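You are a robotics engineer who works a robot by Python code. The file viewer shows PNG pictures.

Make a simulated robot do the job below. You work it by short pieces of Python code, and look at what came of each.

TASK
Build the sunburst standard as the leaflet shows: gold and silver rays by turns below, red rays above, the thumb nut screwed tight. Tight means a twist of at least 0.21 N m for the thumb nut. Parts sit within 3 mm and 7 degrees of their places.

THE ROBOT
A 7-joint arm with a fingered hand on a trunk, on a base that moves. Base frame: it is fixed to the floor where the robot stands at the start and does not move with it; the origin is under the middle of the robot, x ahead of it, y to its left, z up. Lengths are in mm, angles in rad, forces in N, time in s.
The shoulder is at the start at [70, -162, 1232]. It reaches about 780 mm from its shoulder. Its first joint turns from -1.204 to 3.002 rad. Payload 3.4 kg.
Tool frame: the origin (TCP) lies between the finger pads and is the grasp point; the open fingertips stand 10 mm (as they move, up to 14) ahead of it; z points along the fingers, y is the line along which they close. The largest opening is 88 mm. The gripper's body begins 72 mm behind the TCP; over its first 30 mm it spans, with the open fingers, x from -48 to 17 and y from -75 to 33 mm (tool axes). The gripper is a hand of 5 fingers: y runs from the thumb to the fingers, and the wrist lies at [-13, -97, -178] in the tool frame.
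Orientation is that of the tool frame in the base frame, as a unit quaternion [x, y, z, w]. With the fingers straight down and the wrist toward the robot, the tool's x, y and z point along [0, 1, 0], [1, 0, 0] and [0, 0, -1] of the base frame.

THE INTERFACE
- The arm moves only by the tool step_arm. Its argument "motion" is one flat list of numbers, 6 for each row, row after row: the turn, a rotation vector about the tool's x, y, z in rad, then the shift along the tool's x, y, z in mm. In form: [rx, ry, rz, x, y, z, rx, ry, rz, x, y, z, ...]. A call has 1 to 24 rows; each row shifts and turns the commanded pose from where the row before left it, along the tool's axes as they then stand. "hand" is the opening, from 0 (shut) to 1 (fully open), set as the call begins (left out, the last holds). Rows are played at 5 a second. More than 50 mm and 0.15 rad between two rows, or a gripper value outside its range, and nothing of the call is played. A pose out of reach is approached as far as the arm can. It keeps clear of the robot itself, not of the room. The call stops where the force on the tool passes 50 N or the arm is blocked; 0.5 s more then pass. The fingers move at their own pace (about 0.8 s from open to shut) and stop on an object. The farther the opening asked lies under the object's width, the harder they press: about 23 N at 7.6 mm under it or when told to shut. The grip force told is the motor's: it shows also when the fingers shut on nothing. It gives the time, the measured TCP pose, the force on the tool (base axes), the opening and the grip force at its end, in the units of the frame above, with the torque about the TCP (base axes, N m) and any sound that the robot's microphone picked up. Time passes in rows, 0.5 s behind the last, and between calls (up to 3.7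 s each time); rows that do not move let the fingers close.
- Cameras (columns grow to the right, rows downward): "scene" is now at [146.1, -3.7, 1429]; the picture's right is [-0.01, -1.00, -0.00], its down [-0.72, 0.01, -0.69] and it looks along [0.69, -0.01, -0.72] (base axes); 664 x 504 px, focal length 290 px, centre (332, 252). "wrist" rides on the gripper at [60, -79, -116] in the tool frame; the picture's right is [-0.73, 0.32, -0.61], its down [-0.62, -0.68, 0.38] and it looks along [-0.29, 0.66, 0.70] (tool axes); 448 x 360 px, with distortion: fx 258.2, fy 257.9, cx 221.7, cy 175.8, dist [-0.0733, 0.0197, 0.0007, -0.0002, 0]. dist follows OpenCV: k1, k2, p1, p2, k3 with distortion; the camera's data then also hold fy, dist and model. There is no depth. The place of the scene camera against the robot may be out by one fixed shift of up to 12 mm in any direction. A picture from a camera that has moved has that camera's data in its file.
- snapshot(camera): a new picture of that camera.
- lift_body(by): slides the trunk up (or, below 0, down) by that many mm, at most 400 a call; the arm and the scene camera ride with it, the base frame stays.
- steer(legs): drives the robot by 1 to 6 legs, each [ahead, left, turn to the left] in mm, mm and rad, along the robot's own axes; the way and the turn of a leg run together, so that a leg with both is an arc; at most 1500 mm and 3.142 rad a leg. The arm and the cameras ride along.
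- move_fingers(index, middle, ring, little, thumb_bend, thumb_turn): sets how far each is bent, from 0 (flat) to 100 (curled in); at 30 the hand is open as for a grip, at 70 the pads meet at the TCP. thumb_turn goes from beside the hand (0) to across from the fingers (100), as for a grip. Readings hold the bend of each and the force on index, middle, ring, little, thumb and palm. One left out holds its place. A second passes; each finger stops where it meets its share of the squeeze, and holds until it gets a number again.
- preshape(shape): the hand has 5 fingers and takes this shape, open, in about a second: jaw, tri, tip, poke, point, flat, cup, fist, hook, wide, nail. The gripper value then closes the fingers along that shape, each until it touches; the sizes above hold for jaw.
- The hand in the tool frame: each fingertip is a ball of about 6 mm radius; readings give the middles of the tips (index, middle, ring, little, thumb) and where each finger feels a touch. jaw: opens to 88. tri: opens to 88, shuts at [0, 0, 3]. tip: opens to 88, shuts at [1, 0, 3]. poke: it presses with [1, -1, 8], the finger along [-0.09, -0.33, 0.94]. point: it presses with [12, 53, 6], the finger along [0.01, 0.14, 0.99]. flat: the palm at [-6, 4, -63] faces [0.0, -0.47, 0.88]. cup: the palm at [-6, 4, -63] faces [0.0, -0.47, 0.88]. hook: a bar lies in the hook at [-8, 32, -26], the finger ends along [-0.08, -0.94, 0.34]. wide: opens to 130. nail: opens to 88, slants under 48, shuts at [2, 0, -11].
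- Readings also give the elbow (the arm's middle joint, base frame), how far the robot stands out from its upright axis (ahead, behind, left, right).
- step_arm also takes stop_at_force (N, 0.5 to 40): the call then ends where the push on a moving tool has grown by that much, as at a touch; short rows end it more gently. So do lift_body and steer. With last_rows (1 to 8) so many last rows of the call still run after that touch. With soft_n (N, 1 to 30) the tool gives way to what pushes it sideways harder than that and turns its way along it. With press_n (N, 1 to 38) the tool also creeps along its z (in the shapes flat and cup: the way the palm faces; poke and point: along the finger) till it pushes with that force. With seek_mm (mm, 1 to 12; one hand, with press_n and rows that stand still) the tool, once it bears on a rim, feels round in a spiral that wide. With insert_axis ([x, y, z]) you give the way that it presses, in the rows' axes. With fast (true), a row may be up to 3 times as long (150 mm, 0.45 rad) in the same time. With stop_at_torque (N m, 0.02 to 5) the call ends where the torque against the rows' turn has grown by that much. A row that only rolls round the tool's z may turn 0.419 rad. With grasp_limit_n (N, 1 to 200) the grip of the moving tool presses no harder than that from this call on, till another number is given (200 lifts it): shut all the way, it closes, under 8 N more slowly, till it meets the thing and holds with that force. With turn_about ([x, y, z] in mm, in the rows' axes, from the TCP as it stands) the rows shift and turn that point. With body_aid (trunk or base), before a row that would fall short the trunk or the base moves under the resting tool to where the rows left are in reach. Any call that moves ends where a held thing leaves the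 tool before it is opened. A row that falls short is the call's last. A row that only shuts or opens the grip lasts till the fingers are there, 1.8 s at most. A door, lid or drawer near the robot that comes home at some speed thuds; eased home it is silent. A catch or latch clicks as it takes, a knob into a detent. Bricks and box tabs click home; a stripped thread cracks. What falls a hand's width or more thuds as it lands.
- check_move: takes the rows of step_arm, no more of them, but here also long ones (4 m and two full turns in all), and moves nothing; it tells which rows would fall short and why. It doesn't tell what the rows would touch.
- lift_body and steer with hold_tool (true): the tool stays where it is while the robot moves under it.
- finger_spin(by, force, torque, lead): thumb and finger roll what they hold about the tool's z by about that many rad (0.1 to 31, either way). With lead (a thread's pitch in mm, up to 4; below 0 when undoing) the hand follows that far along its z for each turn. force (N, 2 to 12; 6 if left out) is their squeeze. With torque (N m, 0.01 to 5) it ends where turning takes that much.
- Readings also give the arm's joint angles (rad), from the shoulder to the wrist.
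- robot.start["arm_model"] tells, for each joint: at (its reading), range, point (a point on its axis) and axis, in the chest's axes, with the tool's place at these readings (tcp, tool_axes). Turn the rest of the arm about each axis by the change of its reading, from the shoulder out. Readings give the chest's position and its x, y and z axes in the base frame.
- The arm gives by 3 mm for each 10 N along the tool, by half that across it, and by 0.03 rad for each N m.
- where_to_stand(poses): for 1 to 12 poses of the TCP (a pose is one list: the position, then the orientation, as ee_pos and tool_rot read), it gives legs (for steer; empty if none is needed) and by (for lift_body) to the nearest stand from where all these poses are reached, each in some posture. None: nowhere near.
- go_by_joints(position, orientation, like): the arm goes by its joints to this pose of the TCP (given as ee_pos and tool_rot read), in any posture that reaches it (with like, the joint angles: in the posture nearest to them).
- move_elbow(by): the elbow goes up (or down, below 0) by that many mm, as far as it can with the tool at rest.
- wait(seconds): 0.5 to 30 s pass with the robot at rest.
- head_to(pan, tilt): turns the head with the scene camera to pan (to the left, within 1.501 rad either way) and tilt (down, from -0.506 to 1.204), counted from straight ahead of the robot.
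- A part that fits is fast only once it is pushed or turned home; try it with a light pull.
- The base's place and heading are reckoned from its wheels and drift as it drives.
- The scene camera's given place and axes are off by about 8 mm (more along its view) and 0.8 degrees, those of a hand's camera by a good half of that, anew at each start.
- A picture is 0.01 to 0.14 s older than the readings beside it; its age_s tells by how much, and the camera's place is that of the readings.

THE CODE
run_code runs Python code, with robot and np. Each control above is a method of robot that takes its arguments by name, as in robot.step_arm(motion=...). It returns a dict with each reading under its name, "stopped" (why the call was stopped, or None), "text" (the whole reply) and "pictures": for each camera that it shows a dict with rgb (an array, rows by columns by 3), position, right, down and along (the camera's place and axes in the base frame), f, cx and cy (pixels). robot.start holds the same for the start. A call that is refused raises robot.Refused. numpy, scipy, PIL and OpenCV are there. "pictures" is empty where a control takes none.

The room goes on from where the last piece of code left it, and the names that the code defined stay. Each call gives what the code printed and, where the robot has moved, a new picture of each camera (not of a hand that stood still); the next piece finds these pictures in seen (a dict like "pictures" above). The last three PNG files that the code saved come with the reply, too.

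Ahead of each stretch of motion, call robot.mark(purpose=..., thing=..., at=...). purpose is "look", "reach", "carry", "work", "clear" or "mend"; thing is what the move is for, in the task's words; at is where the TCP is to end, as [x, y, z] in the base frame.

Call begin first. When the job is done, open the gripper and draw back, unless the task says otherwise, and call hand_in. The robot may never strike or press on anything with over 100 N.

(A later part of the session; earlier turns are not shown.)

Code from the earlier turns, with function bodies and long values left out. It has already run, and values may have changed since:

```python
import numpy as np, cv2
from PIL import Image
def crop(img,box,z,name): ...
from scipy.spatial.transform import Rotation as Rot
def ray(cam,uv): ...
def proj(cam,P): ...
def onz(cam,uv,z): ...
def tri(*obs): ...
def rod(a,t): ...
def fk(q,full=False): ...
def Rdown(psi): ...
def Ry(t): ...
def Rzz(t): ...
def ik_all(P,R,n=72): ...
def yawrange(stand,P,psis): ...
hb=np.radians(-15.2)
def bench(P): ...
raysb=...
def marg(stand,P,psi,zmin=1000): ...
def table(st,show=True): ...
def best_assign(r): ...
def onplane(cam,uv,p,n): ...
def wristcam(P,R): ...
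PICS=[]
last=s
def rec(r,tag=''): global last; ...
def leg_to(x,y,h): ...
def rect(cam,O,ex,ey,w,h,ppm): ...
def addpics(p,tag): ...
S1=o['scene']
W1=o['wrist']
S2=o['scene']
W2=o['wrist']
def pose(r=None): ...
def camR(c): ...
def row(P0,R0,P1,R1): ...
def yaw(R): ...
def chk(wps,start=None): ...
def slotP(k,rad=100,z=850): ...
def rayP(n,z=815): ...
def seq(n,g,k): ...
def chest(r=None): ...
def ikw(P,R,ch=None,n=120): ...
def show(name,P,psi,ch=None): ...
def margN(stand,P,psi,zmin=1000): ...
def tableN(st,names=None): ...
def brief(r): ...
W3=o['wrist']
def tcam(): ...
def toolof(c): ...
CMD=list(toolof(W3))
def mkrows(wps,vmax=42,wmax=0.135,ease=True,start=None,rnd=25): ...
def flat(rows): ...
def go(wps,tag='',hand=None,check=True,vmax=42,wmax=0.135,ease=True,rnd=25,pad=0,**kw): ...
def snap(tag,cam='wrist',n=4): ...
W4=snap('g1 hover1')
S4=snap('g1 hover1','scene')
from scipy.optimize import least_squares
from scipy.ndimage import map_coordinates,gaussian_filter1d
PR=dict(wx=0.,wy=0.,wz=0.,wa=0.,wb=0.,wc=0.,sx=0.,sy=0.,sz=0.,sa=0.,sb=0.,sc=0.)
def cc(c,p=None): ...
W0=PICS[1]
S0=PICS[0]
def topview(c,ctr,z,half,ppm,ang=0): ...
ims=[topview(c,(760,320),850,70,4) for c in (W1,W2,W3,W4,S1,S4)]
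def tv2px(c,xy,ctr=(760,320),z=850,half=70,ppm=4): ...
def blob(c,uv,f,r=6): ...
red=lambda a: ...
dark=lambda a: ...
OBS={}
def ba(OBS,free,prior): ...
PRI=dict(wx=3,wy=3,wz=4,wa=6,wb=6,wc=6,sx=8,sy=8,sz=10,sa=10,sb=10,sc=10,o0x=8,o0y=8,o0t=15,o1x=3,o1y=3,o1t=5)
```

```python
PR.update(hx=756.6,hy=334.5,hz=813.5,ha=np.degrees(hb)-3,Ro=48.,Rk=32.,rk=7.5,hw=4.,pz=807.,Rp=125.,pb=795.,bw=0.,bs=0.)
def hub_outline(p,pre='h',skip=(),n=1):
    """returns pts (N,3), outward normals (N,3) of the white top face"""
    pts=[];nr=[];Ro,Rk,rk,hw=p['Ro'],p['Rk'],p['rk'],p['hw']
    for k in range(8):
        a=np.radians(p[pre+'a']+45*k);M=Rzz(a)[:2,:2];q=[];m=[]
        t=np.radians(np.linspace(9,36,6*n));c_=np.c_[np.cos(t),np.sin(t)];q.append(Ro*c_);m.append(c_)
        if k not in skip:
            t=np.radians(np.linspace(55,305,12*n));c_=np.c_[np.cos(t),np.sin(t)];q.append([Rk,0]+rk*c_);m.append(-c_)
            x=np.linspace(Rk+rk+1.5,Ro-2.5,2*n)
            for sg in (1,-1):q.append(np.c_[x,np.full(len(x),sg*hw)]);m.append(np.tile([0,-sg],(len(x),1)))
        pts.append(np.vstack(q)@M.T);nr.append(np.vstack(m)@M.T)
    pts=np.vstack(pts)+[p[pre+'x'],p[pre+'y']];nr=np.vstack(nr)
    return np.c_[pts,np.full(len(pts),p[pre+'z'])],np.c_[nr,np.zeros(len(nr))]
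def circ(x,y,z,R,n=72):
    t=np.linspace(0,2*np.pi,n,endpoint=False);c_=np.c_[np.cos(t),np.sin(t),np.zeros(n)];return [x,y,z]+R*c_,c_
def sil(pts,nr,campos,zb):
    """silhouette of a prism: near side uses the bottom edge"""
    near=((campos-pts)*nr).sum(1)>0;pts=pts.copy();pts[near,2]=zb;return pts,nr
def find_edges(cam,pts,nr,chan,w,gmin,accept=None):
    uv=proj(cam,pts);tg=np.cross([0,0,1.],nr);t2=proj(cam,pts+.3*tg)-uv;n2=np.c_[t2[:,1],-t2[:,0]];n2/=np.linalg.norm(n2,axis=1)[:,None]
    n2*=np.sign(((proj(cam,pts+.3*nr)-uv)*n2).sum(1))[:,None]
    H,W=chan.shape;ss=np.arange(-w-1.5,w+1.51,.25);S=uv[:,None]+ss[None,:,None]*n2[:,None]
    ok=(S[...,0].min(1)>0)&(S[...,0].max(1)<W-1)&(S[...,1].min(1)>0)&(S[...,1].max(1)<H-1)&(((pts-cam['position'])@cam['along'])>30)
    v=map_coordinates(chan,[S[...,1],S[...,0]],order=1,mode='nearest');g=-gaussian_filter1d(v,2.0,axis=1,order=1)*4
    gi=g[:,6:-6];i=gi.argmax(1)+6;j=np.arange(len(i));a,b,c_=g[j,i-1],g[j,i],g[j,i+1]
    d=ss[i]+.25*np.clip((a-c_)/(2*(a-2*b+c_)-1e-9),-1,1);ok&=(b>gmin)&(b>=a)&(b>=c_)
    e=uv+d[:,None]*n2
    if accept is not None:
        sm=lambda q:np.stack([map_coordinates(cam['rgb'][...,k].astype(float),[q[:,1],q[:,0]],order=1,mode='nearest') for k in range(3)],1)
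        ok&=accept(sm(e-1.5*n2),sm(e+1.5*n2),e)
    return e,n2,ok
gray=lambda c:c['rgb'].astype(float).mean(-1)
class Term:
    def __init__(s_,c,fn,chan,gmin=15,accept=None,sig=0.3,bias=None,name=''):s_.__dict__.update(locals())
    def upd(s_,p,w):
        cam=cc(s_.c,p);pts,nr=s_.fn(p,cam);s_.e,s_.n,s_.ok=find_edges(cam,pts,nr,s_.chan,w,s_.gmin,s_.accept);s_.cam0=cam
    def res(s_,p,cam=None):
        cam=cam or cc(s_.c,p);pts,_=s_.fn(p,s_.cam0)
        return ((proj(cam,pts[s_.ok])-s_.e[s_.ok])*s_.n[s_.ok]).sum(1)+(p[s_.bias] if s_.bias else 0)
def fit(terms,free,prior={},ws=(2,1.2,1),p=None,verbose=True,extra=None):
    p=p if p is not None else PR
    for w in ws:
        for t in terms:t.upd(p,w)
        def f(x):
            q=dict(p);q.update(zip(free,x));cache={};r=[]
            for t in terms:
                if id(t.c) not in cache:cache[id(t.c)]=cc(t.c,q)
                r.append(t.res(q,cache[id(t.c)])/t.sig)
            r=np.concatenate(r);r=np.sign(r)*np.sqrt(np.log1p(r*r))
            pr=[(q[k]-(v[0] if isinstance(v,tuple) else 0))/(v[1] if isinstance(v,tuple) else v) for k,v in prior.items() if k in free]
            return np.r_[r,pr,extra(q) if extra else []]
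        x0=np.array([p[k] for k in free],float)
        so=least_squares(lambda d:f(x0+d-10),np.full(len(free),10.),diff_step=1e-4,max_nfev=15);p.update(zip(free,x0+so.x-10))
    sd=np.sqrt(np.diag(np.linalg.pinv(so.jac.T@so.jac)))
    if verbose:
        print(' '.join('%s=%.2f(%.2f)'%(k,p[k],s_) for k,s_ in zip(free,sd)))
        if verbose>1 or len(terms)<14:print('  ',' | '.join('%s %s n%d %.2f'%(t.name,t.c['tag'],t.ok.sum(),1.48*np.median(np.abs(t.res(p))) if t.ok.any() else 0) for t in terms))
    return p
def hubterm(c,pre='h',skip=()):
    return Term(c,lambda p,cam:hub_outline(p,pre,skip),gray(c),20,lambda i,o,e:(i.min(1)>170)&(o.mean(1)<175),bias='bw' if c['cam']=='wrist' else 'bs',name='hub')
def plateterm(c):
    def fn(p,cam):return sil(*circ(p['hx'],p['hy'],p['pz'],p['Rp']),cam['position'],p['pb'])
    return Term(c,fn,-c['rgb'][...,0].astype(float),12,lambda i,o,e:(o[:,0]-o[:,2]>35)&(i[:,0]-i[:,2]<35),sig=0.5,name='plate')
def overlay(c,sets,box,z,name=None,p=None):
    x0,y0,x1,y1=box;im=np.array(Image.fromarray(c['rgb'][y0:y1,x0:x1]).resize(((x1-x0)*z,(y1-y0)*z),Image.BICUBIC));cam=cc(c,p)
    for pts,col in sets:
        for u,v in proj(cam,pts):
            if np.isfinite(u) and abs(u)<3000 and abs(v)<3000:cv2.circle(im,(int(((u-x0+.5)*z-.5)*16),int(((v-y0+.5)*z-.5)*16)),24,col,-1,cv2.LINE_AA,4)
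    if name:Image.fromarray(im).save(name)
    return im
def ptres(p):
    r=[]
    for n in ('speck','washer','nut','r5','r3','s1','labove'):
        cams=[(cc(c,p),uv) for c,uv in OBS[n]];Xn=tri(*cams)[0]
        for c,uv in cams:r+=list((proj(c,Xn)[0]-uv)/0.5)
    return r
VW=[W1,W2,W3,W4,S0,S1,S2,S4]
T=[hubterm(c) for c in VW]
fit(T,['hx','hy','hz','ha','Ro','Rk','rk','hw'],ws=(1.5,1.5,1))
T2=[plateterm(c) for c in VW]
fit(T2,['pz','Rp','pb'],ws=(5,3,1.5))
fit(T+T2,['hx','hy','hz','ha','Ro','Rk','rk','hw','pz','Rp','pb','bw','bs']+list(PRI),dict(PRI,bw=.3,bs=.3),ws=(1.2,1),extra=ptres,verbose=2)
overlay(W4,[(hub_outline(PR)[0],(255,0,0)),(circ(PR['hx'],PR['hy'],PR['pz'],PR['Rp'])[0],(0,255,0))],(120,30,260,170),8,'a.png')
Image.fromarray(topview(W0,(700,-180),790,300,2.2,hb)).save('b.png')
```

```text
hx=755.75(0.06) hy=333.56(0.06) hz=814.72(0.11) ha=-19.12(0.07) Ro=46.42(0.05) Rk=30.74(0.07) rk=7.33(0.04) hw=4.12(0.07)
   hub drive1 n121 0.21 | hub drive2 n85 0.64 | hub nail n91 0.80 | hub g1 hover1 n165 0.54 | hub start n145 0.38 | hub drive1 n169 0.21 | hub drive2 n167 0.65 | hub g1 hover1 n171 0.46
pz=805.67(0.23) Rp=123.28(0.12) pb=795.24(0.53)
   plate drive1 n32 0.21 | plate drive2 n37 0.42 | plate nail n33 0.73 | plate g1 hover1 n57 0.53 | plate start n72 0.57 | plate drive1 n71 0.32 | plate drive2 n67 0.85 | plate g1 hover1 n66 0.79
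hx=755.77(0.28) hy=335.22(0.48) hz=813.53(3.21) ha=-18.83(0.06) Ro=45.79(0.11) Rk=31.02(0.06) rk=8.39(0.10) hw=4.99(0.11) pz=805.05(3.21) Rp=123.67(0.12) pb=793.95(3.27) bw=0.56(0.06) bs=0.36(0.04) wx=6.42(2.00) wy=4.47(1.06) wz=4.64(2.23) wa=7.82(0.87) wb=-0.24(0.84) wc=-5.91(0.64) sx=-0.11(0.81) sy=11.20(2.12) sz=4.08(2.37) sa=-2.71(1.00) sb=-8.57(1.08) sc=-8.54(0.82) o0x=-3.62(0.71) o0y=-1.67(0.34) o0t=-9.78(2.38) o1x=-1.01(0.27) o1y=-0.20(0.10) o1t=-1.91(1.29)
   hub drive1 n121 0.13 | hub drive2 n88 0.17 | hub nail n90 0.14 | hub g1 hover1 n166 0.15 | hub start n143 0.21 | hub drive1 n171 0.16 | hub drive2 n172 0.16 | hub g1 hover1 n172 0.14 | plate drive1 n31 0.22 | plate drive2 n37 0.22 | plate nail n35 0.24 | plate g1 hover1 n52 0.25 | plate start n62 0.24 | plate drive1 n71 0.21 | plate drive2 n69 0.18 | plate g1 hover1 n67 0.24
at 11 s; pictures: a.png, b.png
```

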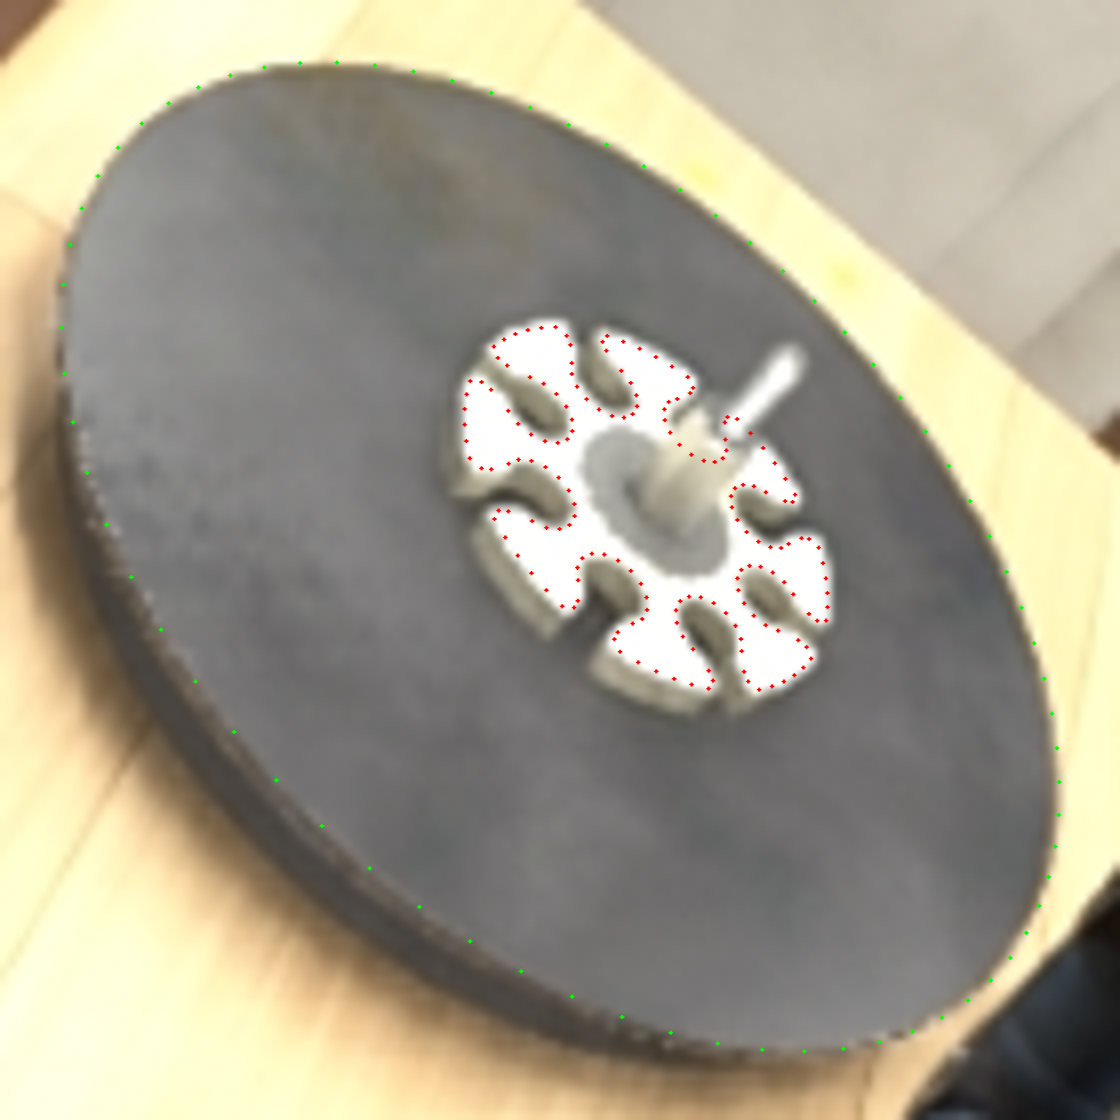

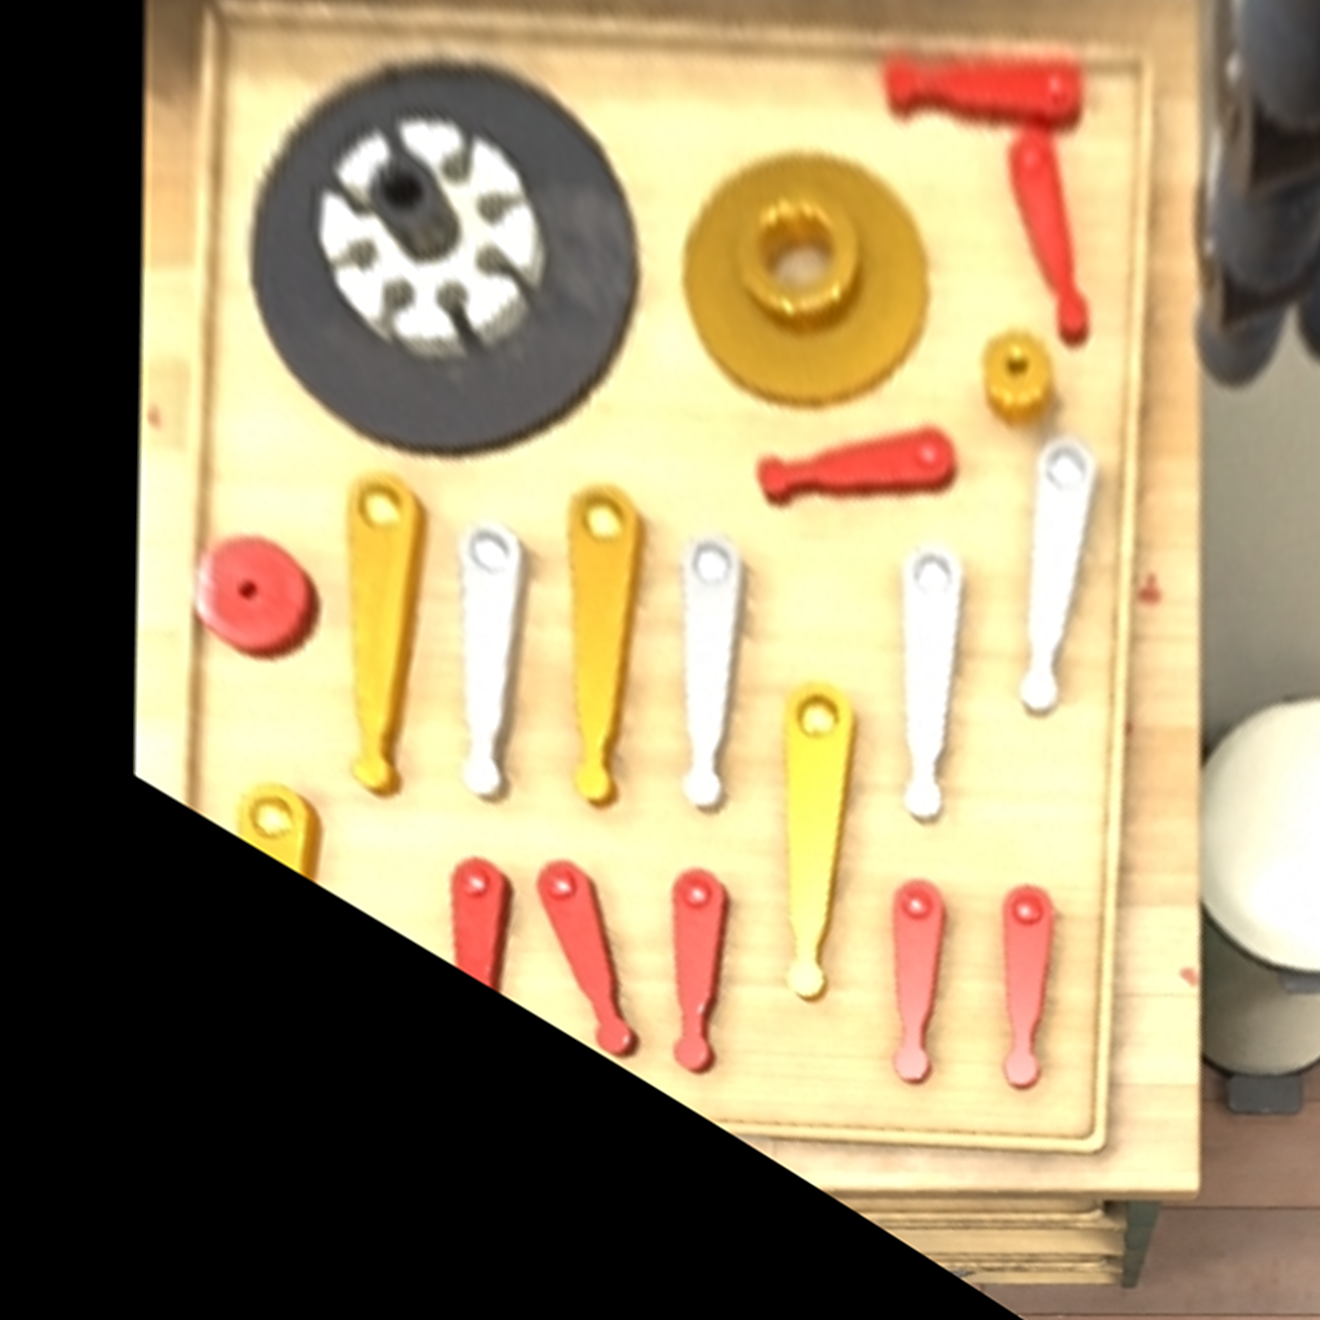

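```python
PR.update(rz=790.,rth=6.,rt=7.5,hn=4.,n1=17.,n2=27.,w1=7.2,GL=122.,Gw=15.,SL=103.,Sw=13.,RL=74.,Rw=11.5,Rn1=17.,Rn2=25.,Rw1=7.)
def ray2d(p,t,dens=1):
    L,w2=p[t+'L'],p[t+'w'];rt,hn=p['rt'],p['hn'];n1,n2,w1=(p['Rn1'],p['Rn2'],p['Rw1']) if t=='R' else (p['n1'],p['n2'],p['w1'])
    q=[];m=[]
    a=np.radians(np.linspace(50,310,14*dens));c_=np.c_[np.cos(a),np.sin(a)];q.append(rt*c_);m.append(c_)
    a=np.radians(np.linspace(-85,85,12*dens));c_=np.c_[np.cos(a),np.sin(a)];q.append([L,0]+w2*c_);m.append(c_)
    for sg in (1,-1):
        for (xa,ya),(xb,yb),k in (((rt+1,hn),(n1,hn),3),((n1,hn),(n2,w1),3),((n2,w1),(L,w2),14)):
            f=(np.arange(k*dens)+.5)/(k*dens);q.append(np.c_[xa+f*(xb-xa),sg*(ya+f*(yb-ya))]);nn=np.array([-(yb-ya),sg*(xb-xa)]);m.append(np.tile(nn/np.linalg.norm(nn),(len(f),1)))
    return np.vstack(q),np.vstack(m)
def ray_world(p,n,dens=1):
    q,m=ray2d(p,n[0],dens);M=Rzz(np.radians(p[n+'a']))[:2,:2];q=q@M.T+[p[n+'x'],p[n+'y']]
    return np.c_[q,np.full(len(q),p.get(n+'z',p['rz']))],np.c_[m@M.T,np.zeros(len(q))]
for k,(a,b) in raysb.items():
    a,b=[onz(cc(S0),(290+x/6-.5,185+y/6-.5),790) for x,y in (a,b)]
    PR[k+'x'],PR[k+'y']=a[:2];PR[k+'a']=np.degrees(np.arctan2(*(b-a)[1::-1]))
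def chanfor(c,t):
    im=c['rgb'].astype(float)
    return {'G':(im[...,0]*.5-im[...,2]),'S':im[...,2]-im[...,0]*.7,'R':im[...,0]*.3-im[...,1]}[t]
def rayterm(c,n,sig=.4):
    def fn(p,cam):
        pts,nr=ray_world(p,n);return sil(pts,nr,cam['position'],pts[0,2]-p['rth'])
    return Term(c,fn,chanfor(c,n[0]),10,None,sig=sig,name=n)
NAMES=list(raysb)
for n in NAMES:
    fit([rayterm(c,n) for c in (W0,S0)+((S1,) if n in('G1','G2','G3','S1','S2') else ())],[n+'x',n+'y',n+'a'],ws=(2,1.5),verbose=False)
TR_=[rayterm(c,n) for n in NAMES for c in (W0,S0)]+[rayterm(S1,n) for n in ('G1','G2','G3','S1','S2')]
SHP=['rz','rth','rt','hn','n2','w1','GL','Gw','SL','Sw','RL','Rw','Rn2','Rw1']
fit(TR_,SHP+[n+a for n in NAMES for a in 'xya'],ws=(1.5,1))
overlay(W0,[(ray_world(PR,n)[0],(0,0,255)) for n in NAMES],(0,0,240,240),6,'a.png')
overlay(W4,[(ray_world(PR,n)[0],(0,0,255)) for n in ('G1','G2')],(0,200,260,360),5,'b.png');
```

```text
rz=790.29(0.13) rth=8.17(0.20) rt=7.59(0.08) hn=4.50(0.08) n2=25.62(0.97) w1=7.34(0.14) GL=118.61(0.29) Gw=15.72(0.10) SL=99.87(0.36) Sw=12.32(0.12) RL=71.30(0.23) Rw=11.45(0.10) Rn2=25.54(0.96) Rw1=7.44(0.17) G1x=563.49(0.32) G1y=43.30(0.21) G1a=-16.83(0.14) G2x=686.80(0.28) G2y=-39.93(0.16) G2a=-17.58(0.12) G3x=655.45(0.27) G3y=-135.41(0.16) G3a=-17.66(0.12) G4x=543.00(0.29) G4y=-205.01(0.29) G4a=-18.18(0.21) S1x=675.40(0.36) S1y=-88.80(0.20) S1a=-17.34(0.19) S2x=646.03(0.33) S2y=-184.66(0.20) S2a=-17.75(0.18) S3x=612.38(0.31) S3y=-278.68(0.21) S3a=-18.18(0.19) S4x=646.49(0.34) S4y=-343.05(0.22) S4a=-22.86(0.20) R1x=556.74(0.30) R1y=-49.52(0.29) R1a=-19.02(0.32) R2x=541.38(0.26) R2y=-114.21(0.16) R2a=3.38(0.21) R3x=524.88(0.25) R3y=-146.58(0.18) R3a=-17.70(0.23) R4x=494.45(0.28) R4y=-241.06(0.20) R4a=-18.64(0.25) R5x=479.06(0.28) R5y=-288.68(0.20) R5a=-18.55(0.23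) R6x=768.76(0.32) R6y=-251.65(0.31) R6a=-97.62(0.39) R7x=927.31(0.49) R7y=-354.73(0.38) R7a=-107.78(0.55) R8x=804.07(0.44) R8y=-402.43(0.25) R8a=-0.27(0.33)
at 11 s; pictures: a.png, b.png
```

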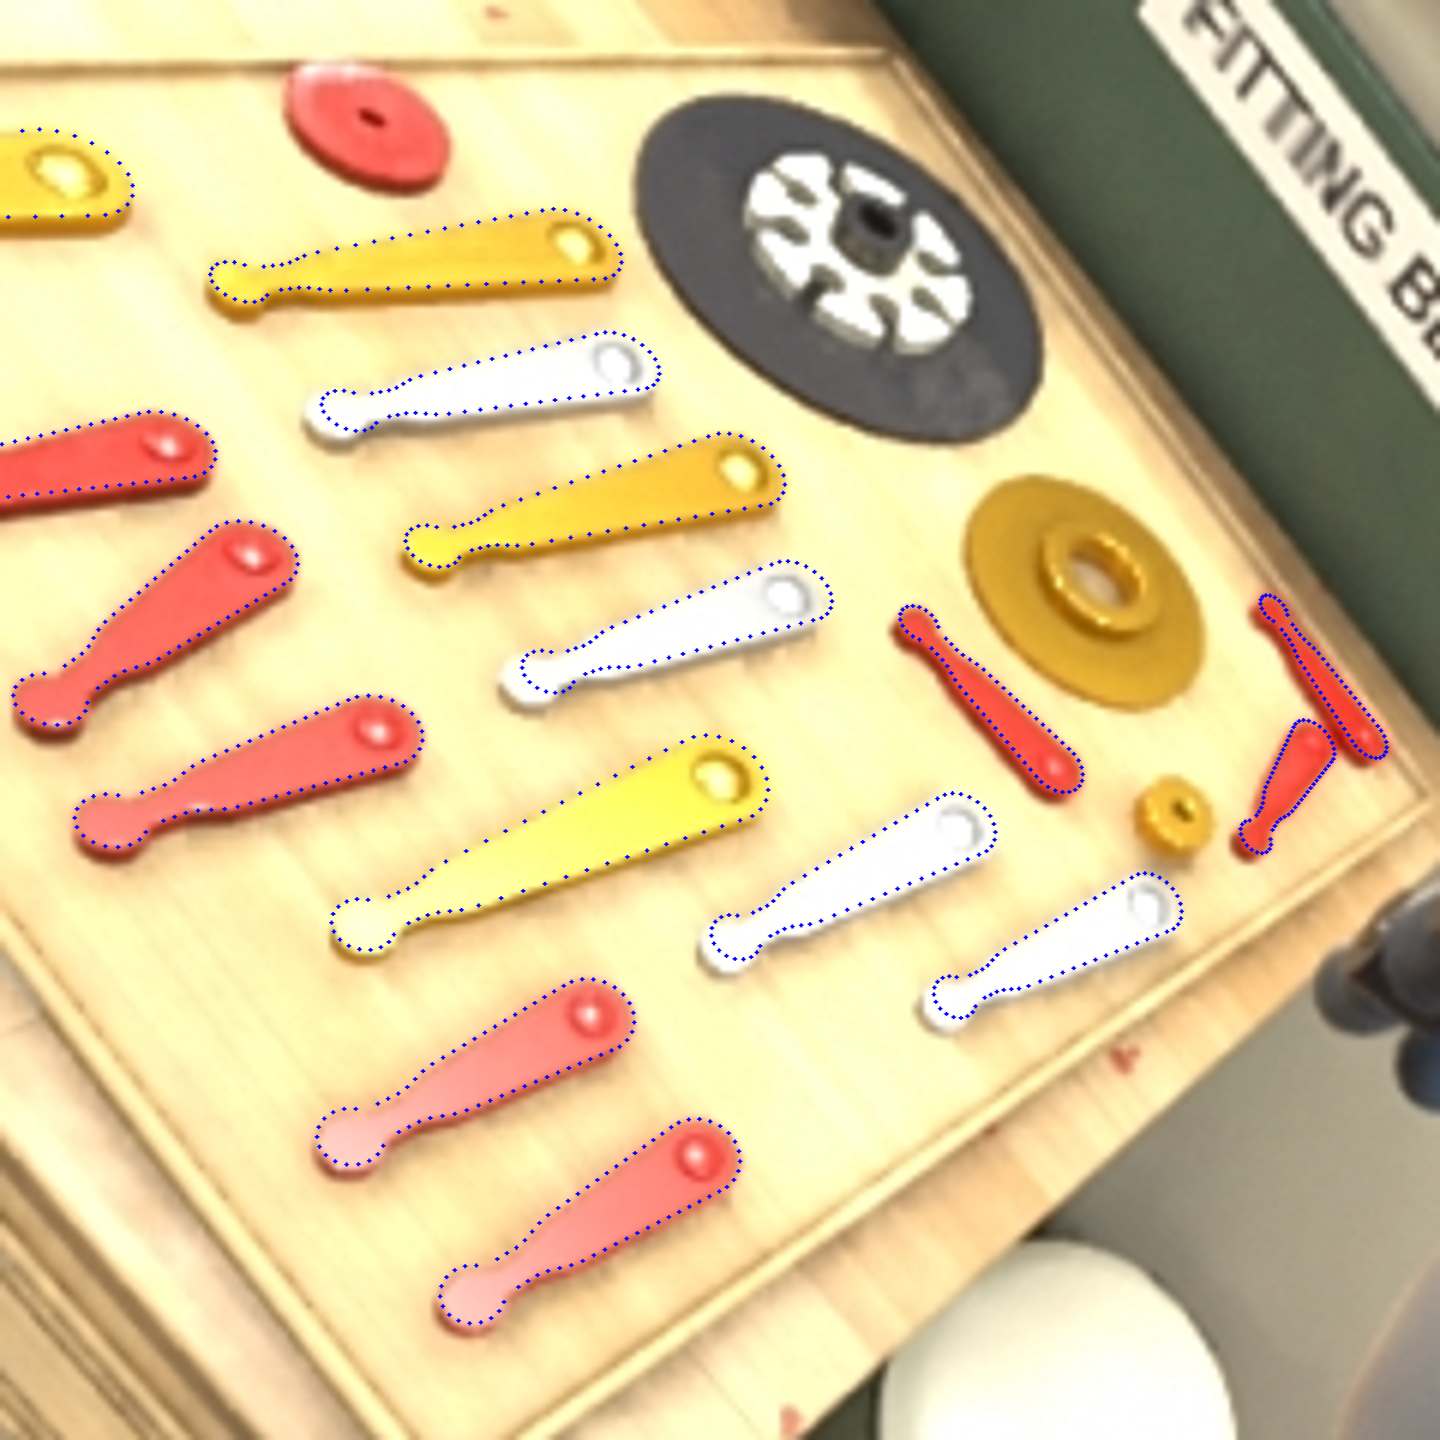

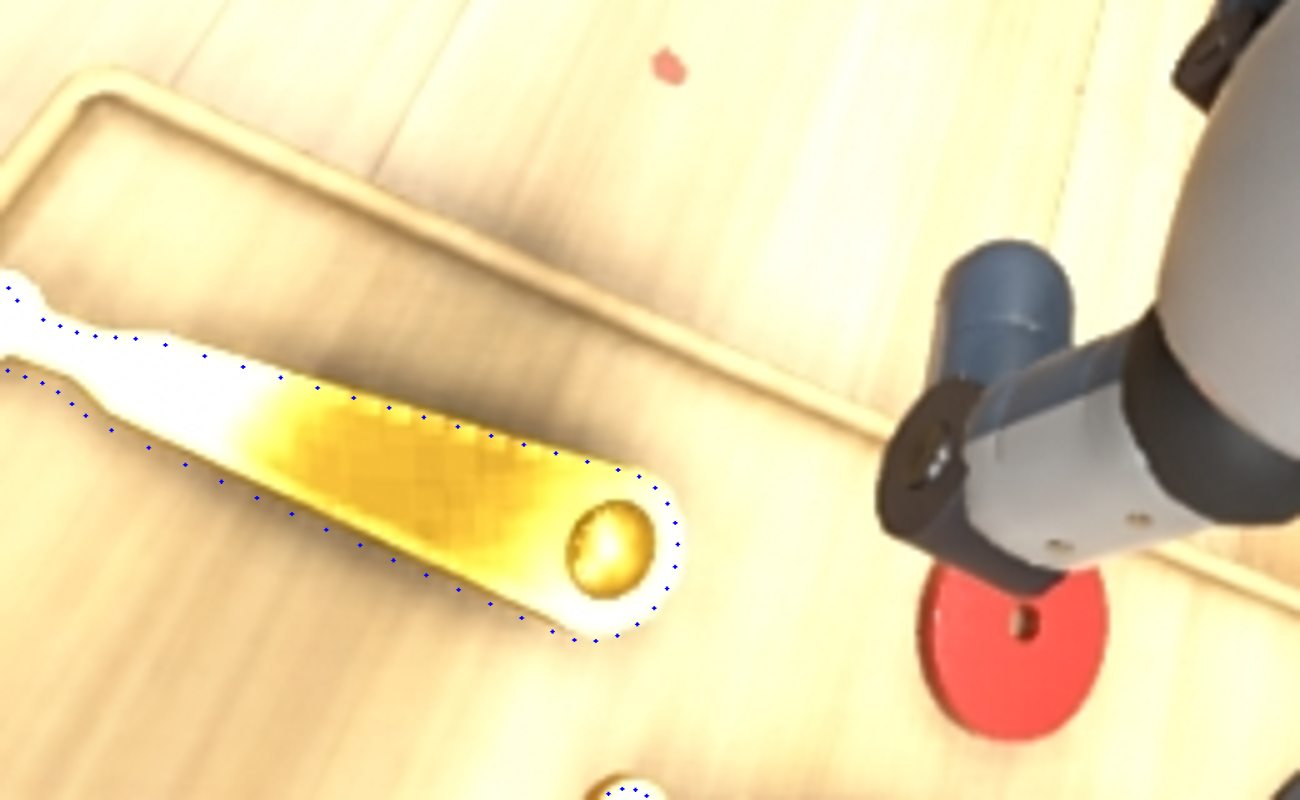

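```python
GD={'G':75.,'S':63.,'R':43.}
def pickpose(n,g,z,off=(0.8,-0.5)):
    th=np.radians(PR[n+'a']);sg=1 if g=='A' else -1;R=Rdown(th+sg*np.pi/2)
    P=np.array([PR[n+'x']+GD[n[0]]*np.cos(th),PR[n+'y']+GD[n[0]]*np.sin(th),z])-R@np.array([off[0],off[1],0]);return P,R
_go=go
def go(wps,tag='',**kw):
    global WL
    r=_go(wps,tag,**kw)
    if r is None:return None
    WL=snap(tag);P,R=toolof(WL)
    print('  true',P,'err',P-CMD[0],'rot mrad',1e3*Rot.from_matrix(R@CMD[1].T).as_rotvec(),'tips',last['fingertips'][0],last['fingertips'][4])
    if r['stopped']:CMD[:]=P,R
    return r
r=go([pickpose('G1','A',815)],'g1 hover2',hand=35/88)
W5=WL
overlay(W5,[(ray_world(PR,n)[0],(0,0,255)) for n in NAMES]+[(hub_outline(PR)[0],(255,0,0))],(0,0,448,360),3,'a.png');
```

```text
t 13.3 stop None pos [636.3, 22.6, 814.1] psi_b 88.5 F [-0.2, 0.9, 0.4] M [0.02, 0.01, 0.02] w 35.7 ff 0.0 fingers [0.0, 0.0, 0.0, 0.1, 0.0, 0.1] 
  q [0.515, 1.377, -1.998, 1.648, -1.82, -0.464, 2.789] chest z 1331.0 
  true [638.14  22.09 814.99] err [ 1.96  0.26 -0.01] rot mrad [7.25 2.43 1.58] tips [1.5, 22.6, -11.2] [0.9, -24.9, -12.5]
at 13 s; pictures: scene, wrist, a.png
```

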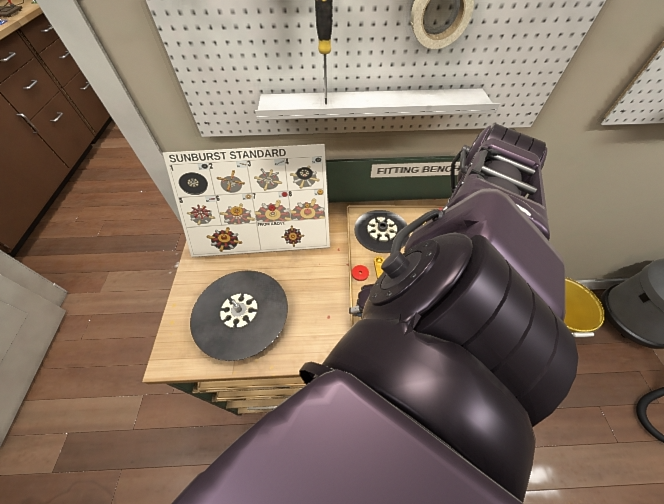

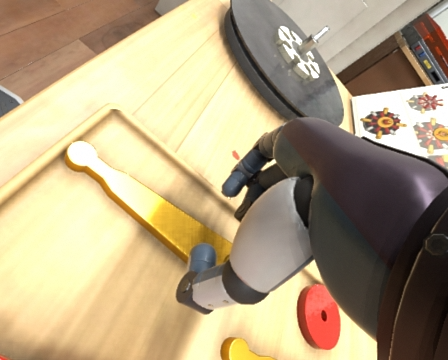

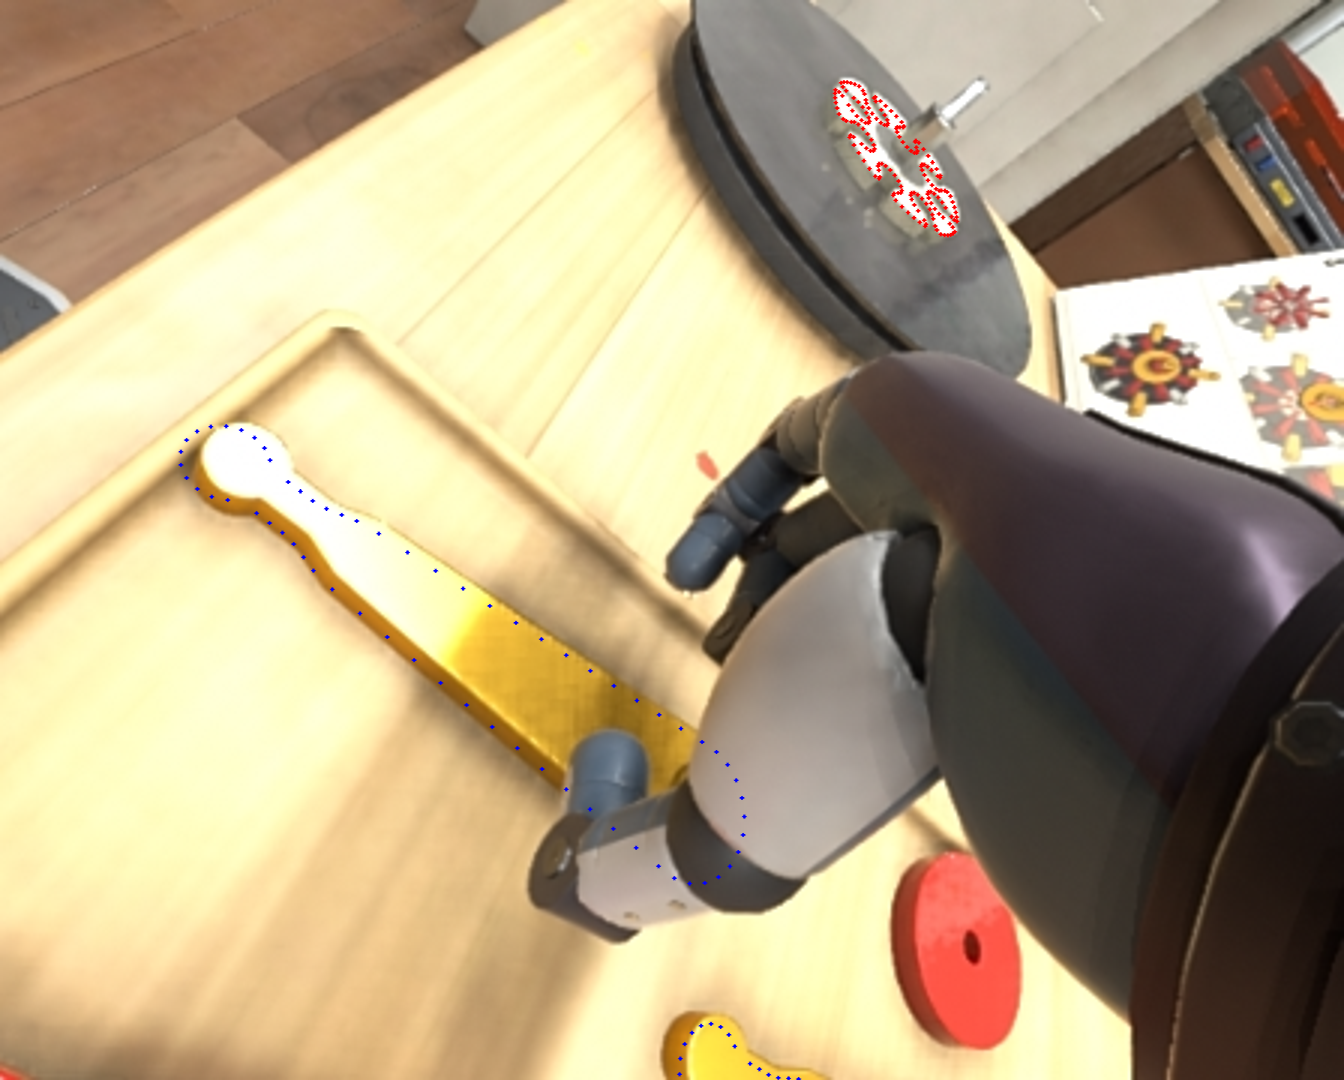

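```python
def handmask(c,dil=2):
    """rough mask of the hand in the wrist picture (True = hand)"""
    m=np.zeros((360,448),np.uint8)
    cv2.fillPoly(m,[np.array([(448,175),(360,135),(300,115),(272,125),(252,140),(220,182),(222,200),(234,205),(228,262),(215,262),(213,240),(186,240),(184,272),(173,290),(180,308),(210,317),(262,308),(314,262),(332,305),(375,345),(375,360),(448,360)])],1)
    return m>0
_fe=find_edges
def find_edges(cam,pts,nr,chan,w,gmin,accept=None):
    if chan.ndim==2:return _fe(cam,pts,nr,chan,w,gmin,accept)
    uv=proj(cam,pts);tg=np.cross([0,0,1.],nr);t2=proj(cam,pts+.3*tg)-uv;n2=np.c_[t2[:,1],-t2[:,0]];n2/=np.linalg.norm(n2,axis=1)[:,None]
    n2*=np.sign(((proj(cam,pts+.3*nr)-uv)*n2).sum(1))[:,None]
    H,W=chan.shape[:2];ss=np.arange(-w-1.5,w+1.51,.25);S=uv[:,None]+ss[None,:,None]*n2[:,None]
    ok=(S[...,0].min(1)>0)&(S[...,0].max(1)<W-1)&(S[...,1].min(1)>0)&(S[...,1].max(1)<H-1)&(((pts-cam['position'])@cam['along'])>30)
    g=np.sqrt(sum((gaussian_filter1d(map_coordinates(chan[...,k],[S[...,1],S[...,0]],order=1,mode='nearest'),2.0,axis=1,order=1)*4)**2 for k in range(chan.shape[2])))
    i=g[:,6:-6].argmax(1)+6;j=np.arange(len(i));a,b,c_=g[j,i-1],g[j,i],g[j,i+1]
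    d=ss[i]+.25*np.clip((a-c_)/(2*(a-2*b+c_)-1e-9),-1,1);ok&=(b>gmin)&(b>=a)&(b>=c_);e=uv+d[:,None]*n2
    if accept is not None:
        sm=lambda q:np.stack([map_coordinates(cam['rgb'][...,k].astype(float),[q[:,1],q[:,0]],order=1,mode='nearest') for k in range(3)],1)
        ok&=accept(sm(e-1.5*n2),sm(e+1.5*n2),e)
    return e,n2,ok
def nothand(c):
    if c['cam']!='wrist':return lambda e:np.ones(len(e),bool)
    m=handmask(c)
    return lambda e:~m[np.clip(e[:,1].round().astype(int),0,359),np.clip(e[:,0].round().astype(int),0,447)]
def rayterms(c,n,sig=.4,geo=None):
    """top outline and the visible bottom outline"""
    geo=geo or (lambda p:ray_world(p,n,2));nh=nothand(c);im=c['rgb'].astype(float)
    cam=cc(c);pts,nr=geo(PR);v=cam['position']-pts;facing=(v*nr).sum(1)/np.linalg.norm(v,axis=1)
    wall=facing*PR['rth']*cam['f']/np.linalg.norm(v,axis=1)
    top=(wall<0)|(wall>2.2);bot=wall>2.2
    f1=lambda p,cam:tuple(a[top] for a in geo(p))
    def f2(p,cam):
        a,b=geo(p);return a[bot]-[0,0,p['rth']],b[bot]
    acc=lambda i,o,e:nh(e)
    return [Term(c,f1,im,12,acc,sig=sig,name=n)]+([Term(c,f2,im,12,acc,sig=sig*1.5,name=n+'b')] if bot.sum()>3 else [])
def tipsw(c):
    P,R=toolof(c);t=np.array(c['fingertips'],float);return P+t[[0,4]]@R.T
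print(proj(cc(W5),tipsw(W5))*3+1,proj(W5,tipsw(W5))*3+1)
fit(rayterms(W5,'G1'),['G1x','G1y','G1a'],ws=(6,4,2,1.5))
fit(rayterms(W5,'G1')+rayterms(W4,'G1'),['G1x','G1y','G1a','rz','rth','rt','hn','n1','n2','w1','GL','Gw'],ws=(2,2,1.5))
cam=cc(W5)
def ballring(cam,C,r):
    v=C-cam['position'];v/=np.linalg.norm(v);a=np.cross(v,[0,0,1.]);a/=np.linalg.norm(a);b=np.cross(v,a);t=np.linspace(0,6.28,30)[:,None];return C+r*(np.cos(t)*a+np.sin(t)*b)
overlay(W5,[(ray_world(PR,'G1',2)[0],(0,0,255)),(ray_world(PR,'G1',2)[0]-[0,0,PR['rth']],(0,255,255))]+[(ballring(cam,t,6),(255,0,0)) for t in tipsw(W5)],(50,125,270,300),6,'a.png')
crop(W5['rgb'],(215,0,365,135),8,'b.png')
```

```text
[[689.72 557.15]
 [602.87 771.9 ]] [[720.98 572.56]
 [646.64 784.55]]
G1x=566.46(0.07) G1y=45.25(0.06) G1a=-17.14(0.07)
   G1 g1 hover2 n92 0.44 | G1b g1 hover2 n40 0.23
G1x=566.44(0.08) G1y=44.59(0.10) G1a=-17.29(0.05) rz=791.46(0.16) rth=8.19(0.16) rt=7.62(0.05) hn=4.13(0.06) n1=16.75(0.41) n2=24.63(0.53) w1=7.10(0.10) GL=117.61(0.23) Gw=15.25(0.10)
   G1 g1 hover2 n92 0.20 | G1b g1 hover2 n41 0.11 | G1 g1 hover1 n69 0.22
at 13 s; pictures: a.png, b.png
```

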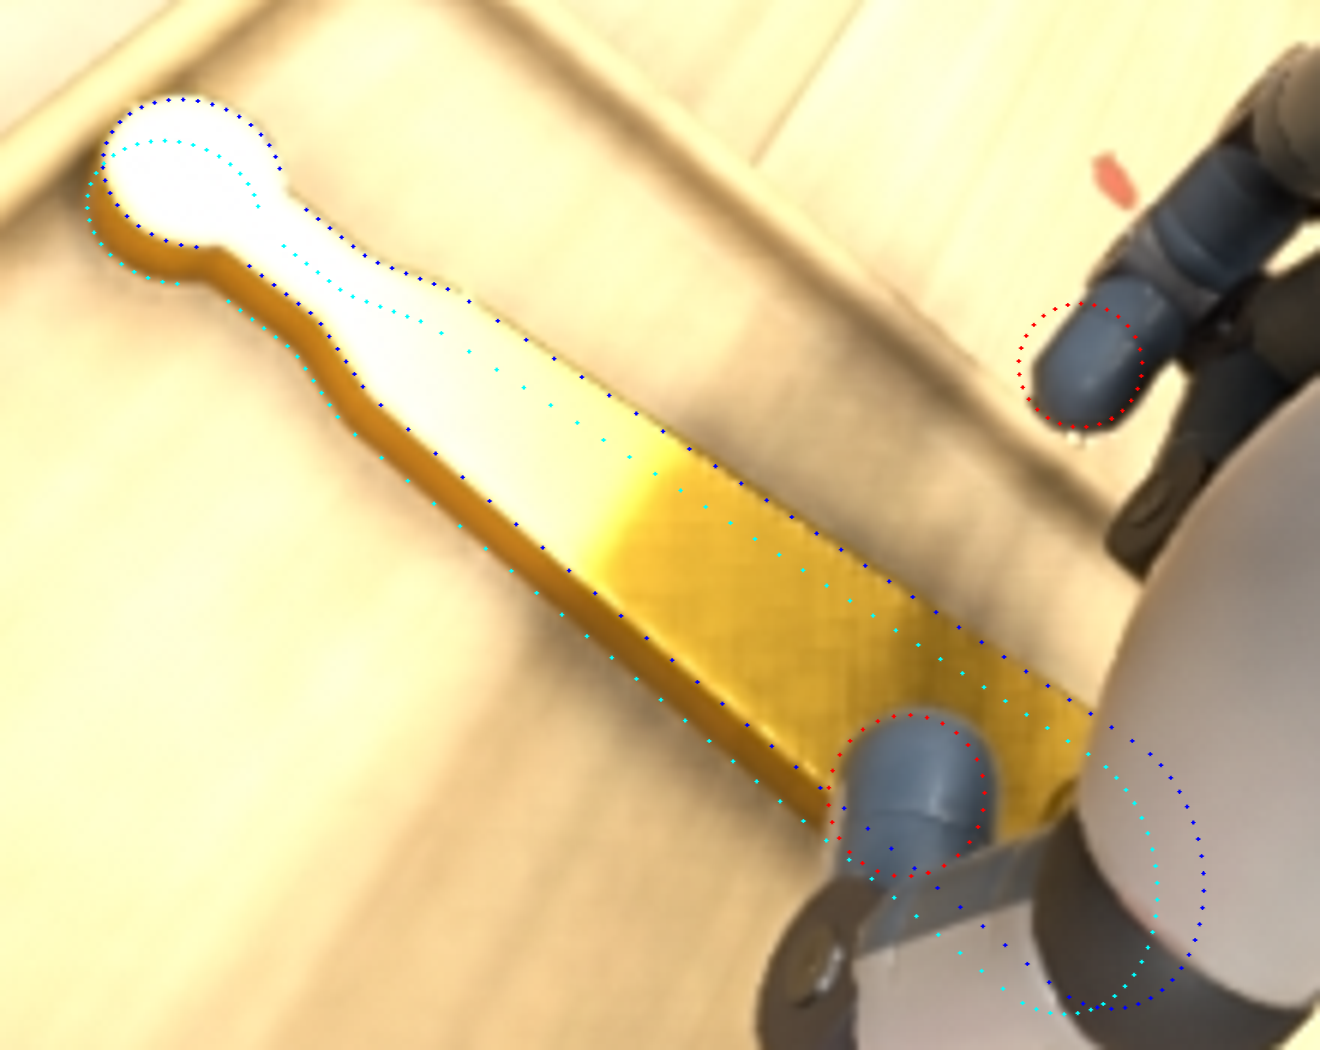

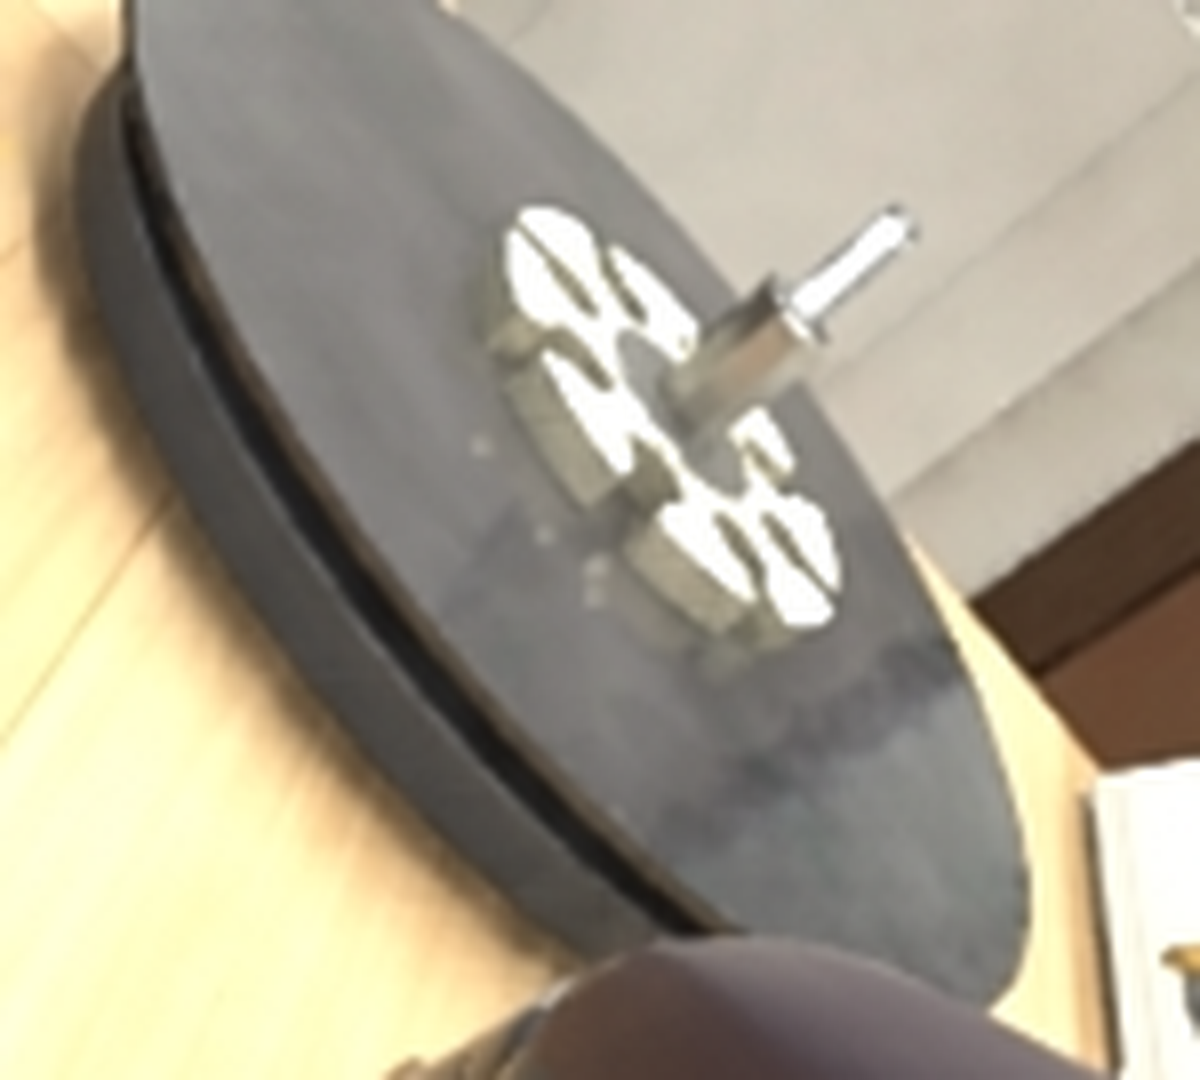

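```python
PR.update(rt=7.55,hn=4.1,n1=16.8,n2=24.7,w1=7.1,GL=117.6,Gw=15.2,rth=8.1,Rn1=16.8,Rn2=24.7,Rw1=7.1)
TIPOBS=[(W5,np.array([[50+1085/6-.5,125+378/6-.5],[50+918/6-.5,125+790/6-.5]]))]
def tipres(p):
    return [x for c,uv in TIPOBS for x in ((proj(cc(c,p),tipsw(c))-uv)/1.0).ravel()]
def wplate(c):
    # far side top edge of the plate only
    cam=cc(c);pts,nr=circ(PR['hx'],PR['hy'],PR['pz'],PR['Rp'],120);far=((cam['position']-pts)*nr).sum(1)<-10;nh=nothand(c)
    return Term(c,lambda p,cam:tuple(a[far] for a in circ(p['hx'],p['hy'],p['pz'],p['Rp'],120)),-c['rgb'][...,0].astype(float),12,lambda i,o,e:(o[:,0]-o[:,2]>35)&(i[:,0]-i[:,2]<35)&nh(e),sig=0.5,name='plate')
T=[hubterm(c) for c in VW+[W5]]+[wplate(c) for c in VW+[W5]]+rayterms(W5,'G1')+rayterms(W4,'G1')
WC=['wx','wy','wz','wa','wb','wc']
fit(T,['hx','hy','hz','ha','Ro','Rk','rk','hw','pz','Rp','bw','bs','G1x','G1y','G1a','rz']+list(PRI),dict(PRI,bw=.3,bs=.3),ws=(1.5,1),extra=lambda p:ptres(p)+tipres(p),verbose=2)
print(tipres(PR));print(tcam())
print(pickpose('G1','A',815,(1.2,-1.1)),toolof(W5))
```

```text
hx=755.13(0.27) hy=334.32(0.30) hz=813.35(0.68) ha=-18.83(0.06) Ro=45.73(0.09) Rk=30.97(0.05) rk=8.33(0.08) hw=4.96(0.09) pz=804.34(0.72) Rp=123.60(0.11) bw=0.53(0.04) bs=0.35(0.03) G1x=566.64(0.25) G1y=44.05(0.27) G1a=-17.23(0.06) rz=791.39(0.65) wx=6.49(0.36) wy=4.85(0.34) wz=5.25(0.58) wa=7.32(0.65) wb=-2.06(0.56) wc=-7.09(0.47) sx=-0.31(0.72) sy=11.47(0.79) sz=5.26(0.58) sa=-3.67(0.94) sb=-7.25(1.00) sc=-7.18(0.62) o0x=-2.97(0.50) o0y=-0.88(0.31) o0t=-7.00(2.29) o1x=-0.81(0.25) o1y=-0.22(0.10) o1t=-1.65(1.29)
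   hub drive1 n121 0.14 | hub drive2 n88 0.18 | hub nail n90 0.14 | hub g1 hover1 n165 0.27 | hub start n144 0.21 | hub drive1 n171 0.16 | hub drive2 n172 0.15 | hub g1 hover1 n172 0.13 | hub g1 hover2 n127 0.29 | plate drive1 n43 0.21 | plate drive2 n43 0.33 | plate nail n43 0.18 | plate g1 hover1 n66 0.29 | plate start n66 0.14 | plate drive1 n70 0.19 | plate drive2 n71 0.18 | plate g1 hover1 n71 0.15 | plate g1 hover2 n27 0.26 | G1 g1 hover2 n90 0.21 | G1b g1 hover2 n40 0.14 | G1 g1 hover1 n69 0.22
[np.float64(-0.382921891314453), np.float64(-2.859988566513181), np.float64(-1.753143925107338), np.float64(0.20663025668886803)]
(array([ -2.35,  29.12, 148.32]), array([[-0.73,  0.32, -0.61],
       [-0.62, -0.68,  0.38],
       [-0.29,  0.66,  0.7 ]]), array([0.85, 0.63, 0.71]), 6)
(array([639.75,  22.54, 815.  ]), array([[-0.96,  0.3 ,  0.  ],
       [ 0.3 ,  0.96,  0.  ],
       [ 0.  ,  0.  , -1.  ]])) (array([638.14,  22.09, 814.99]), array([[-0.96,  0.29, -0.  ],
       [ 0.29,  0.96,  0.01],
       [ 0.  ,  0.01, -1.  ]]))
at 13 s; pictures: none, as the robot has not moved
```

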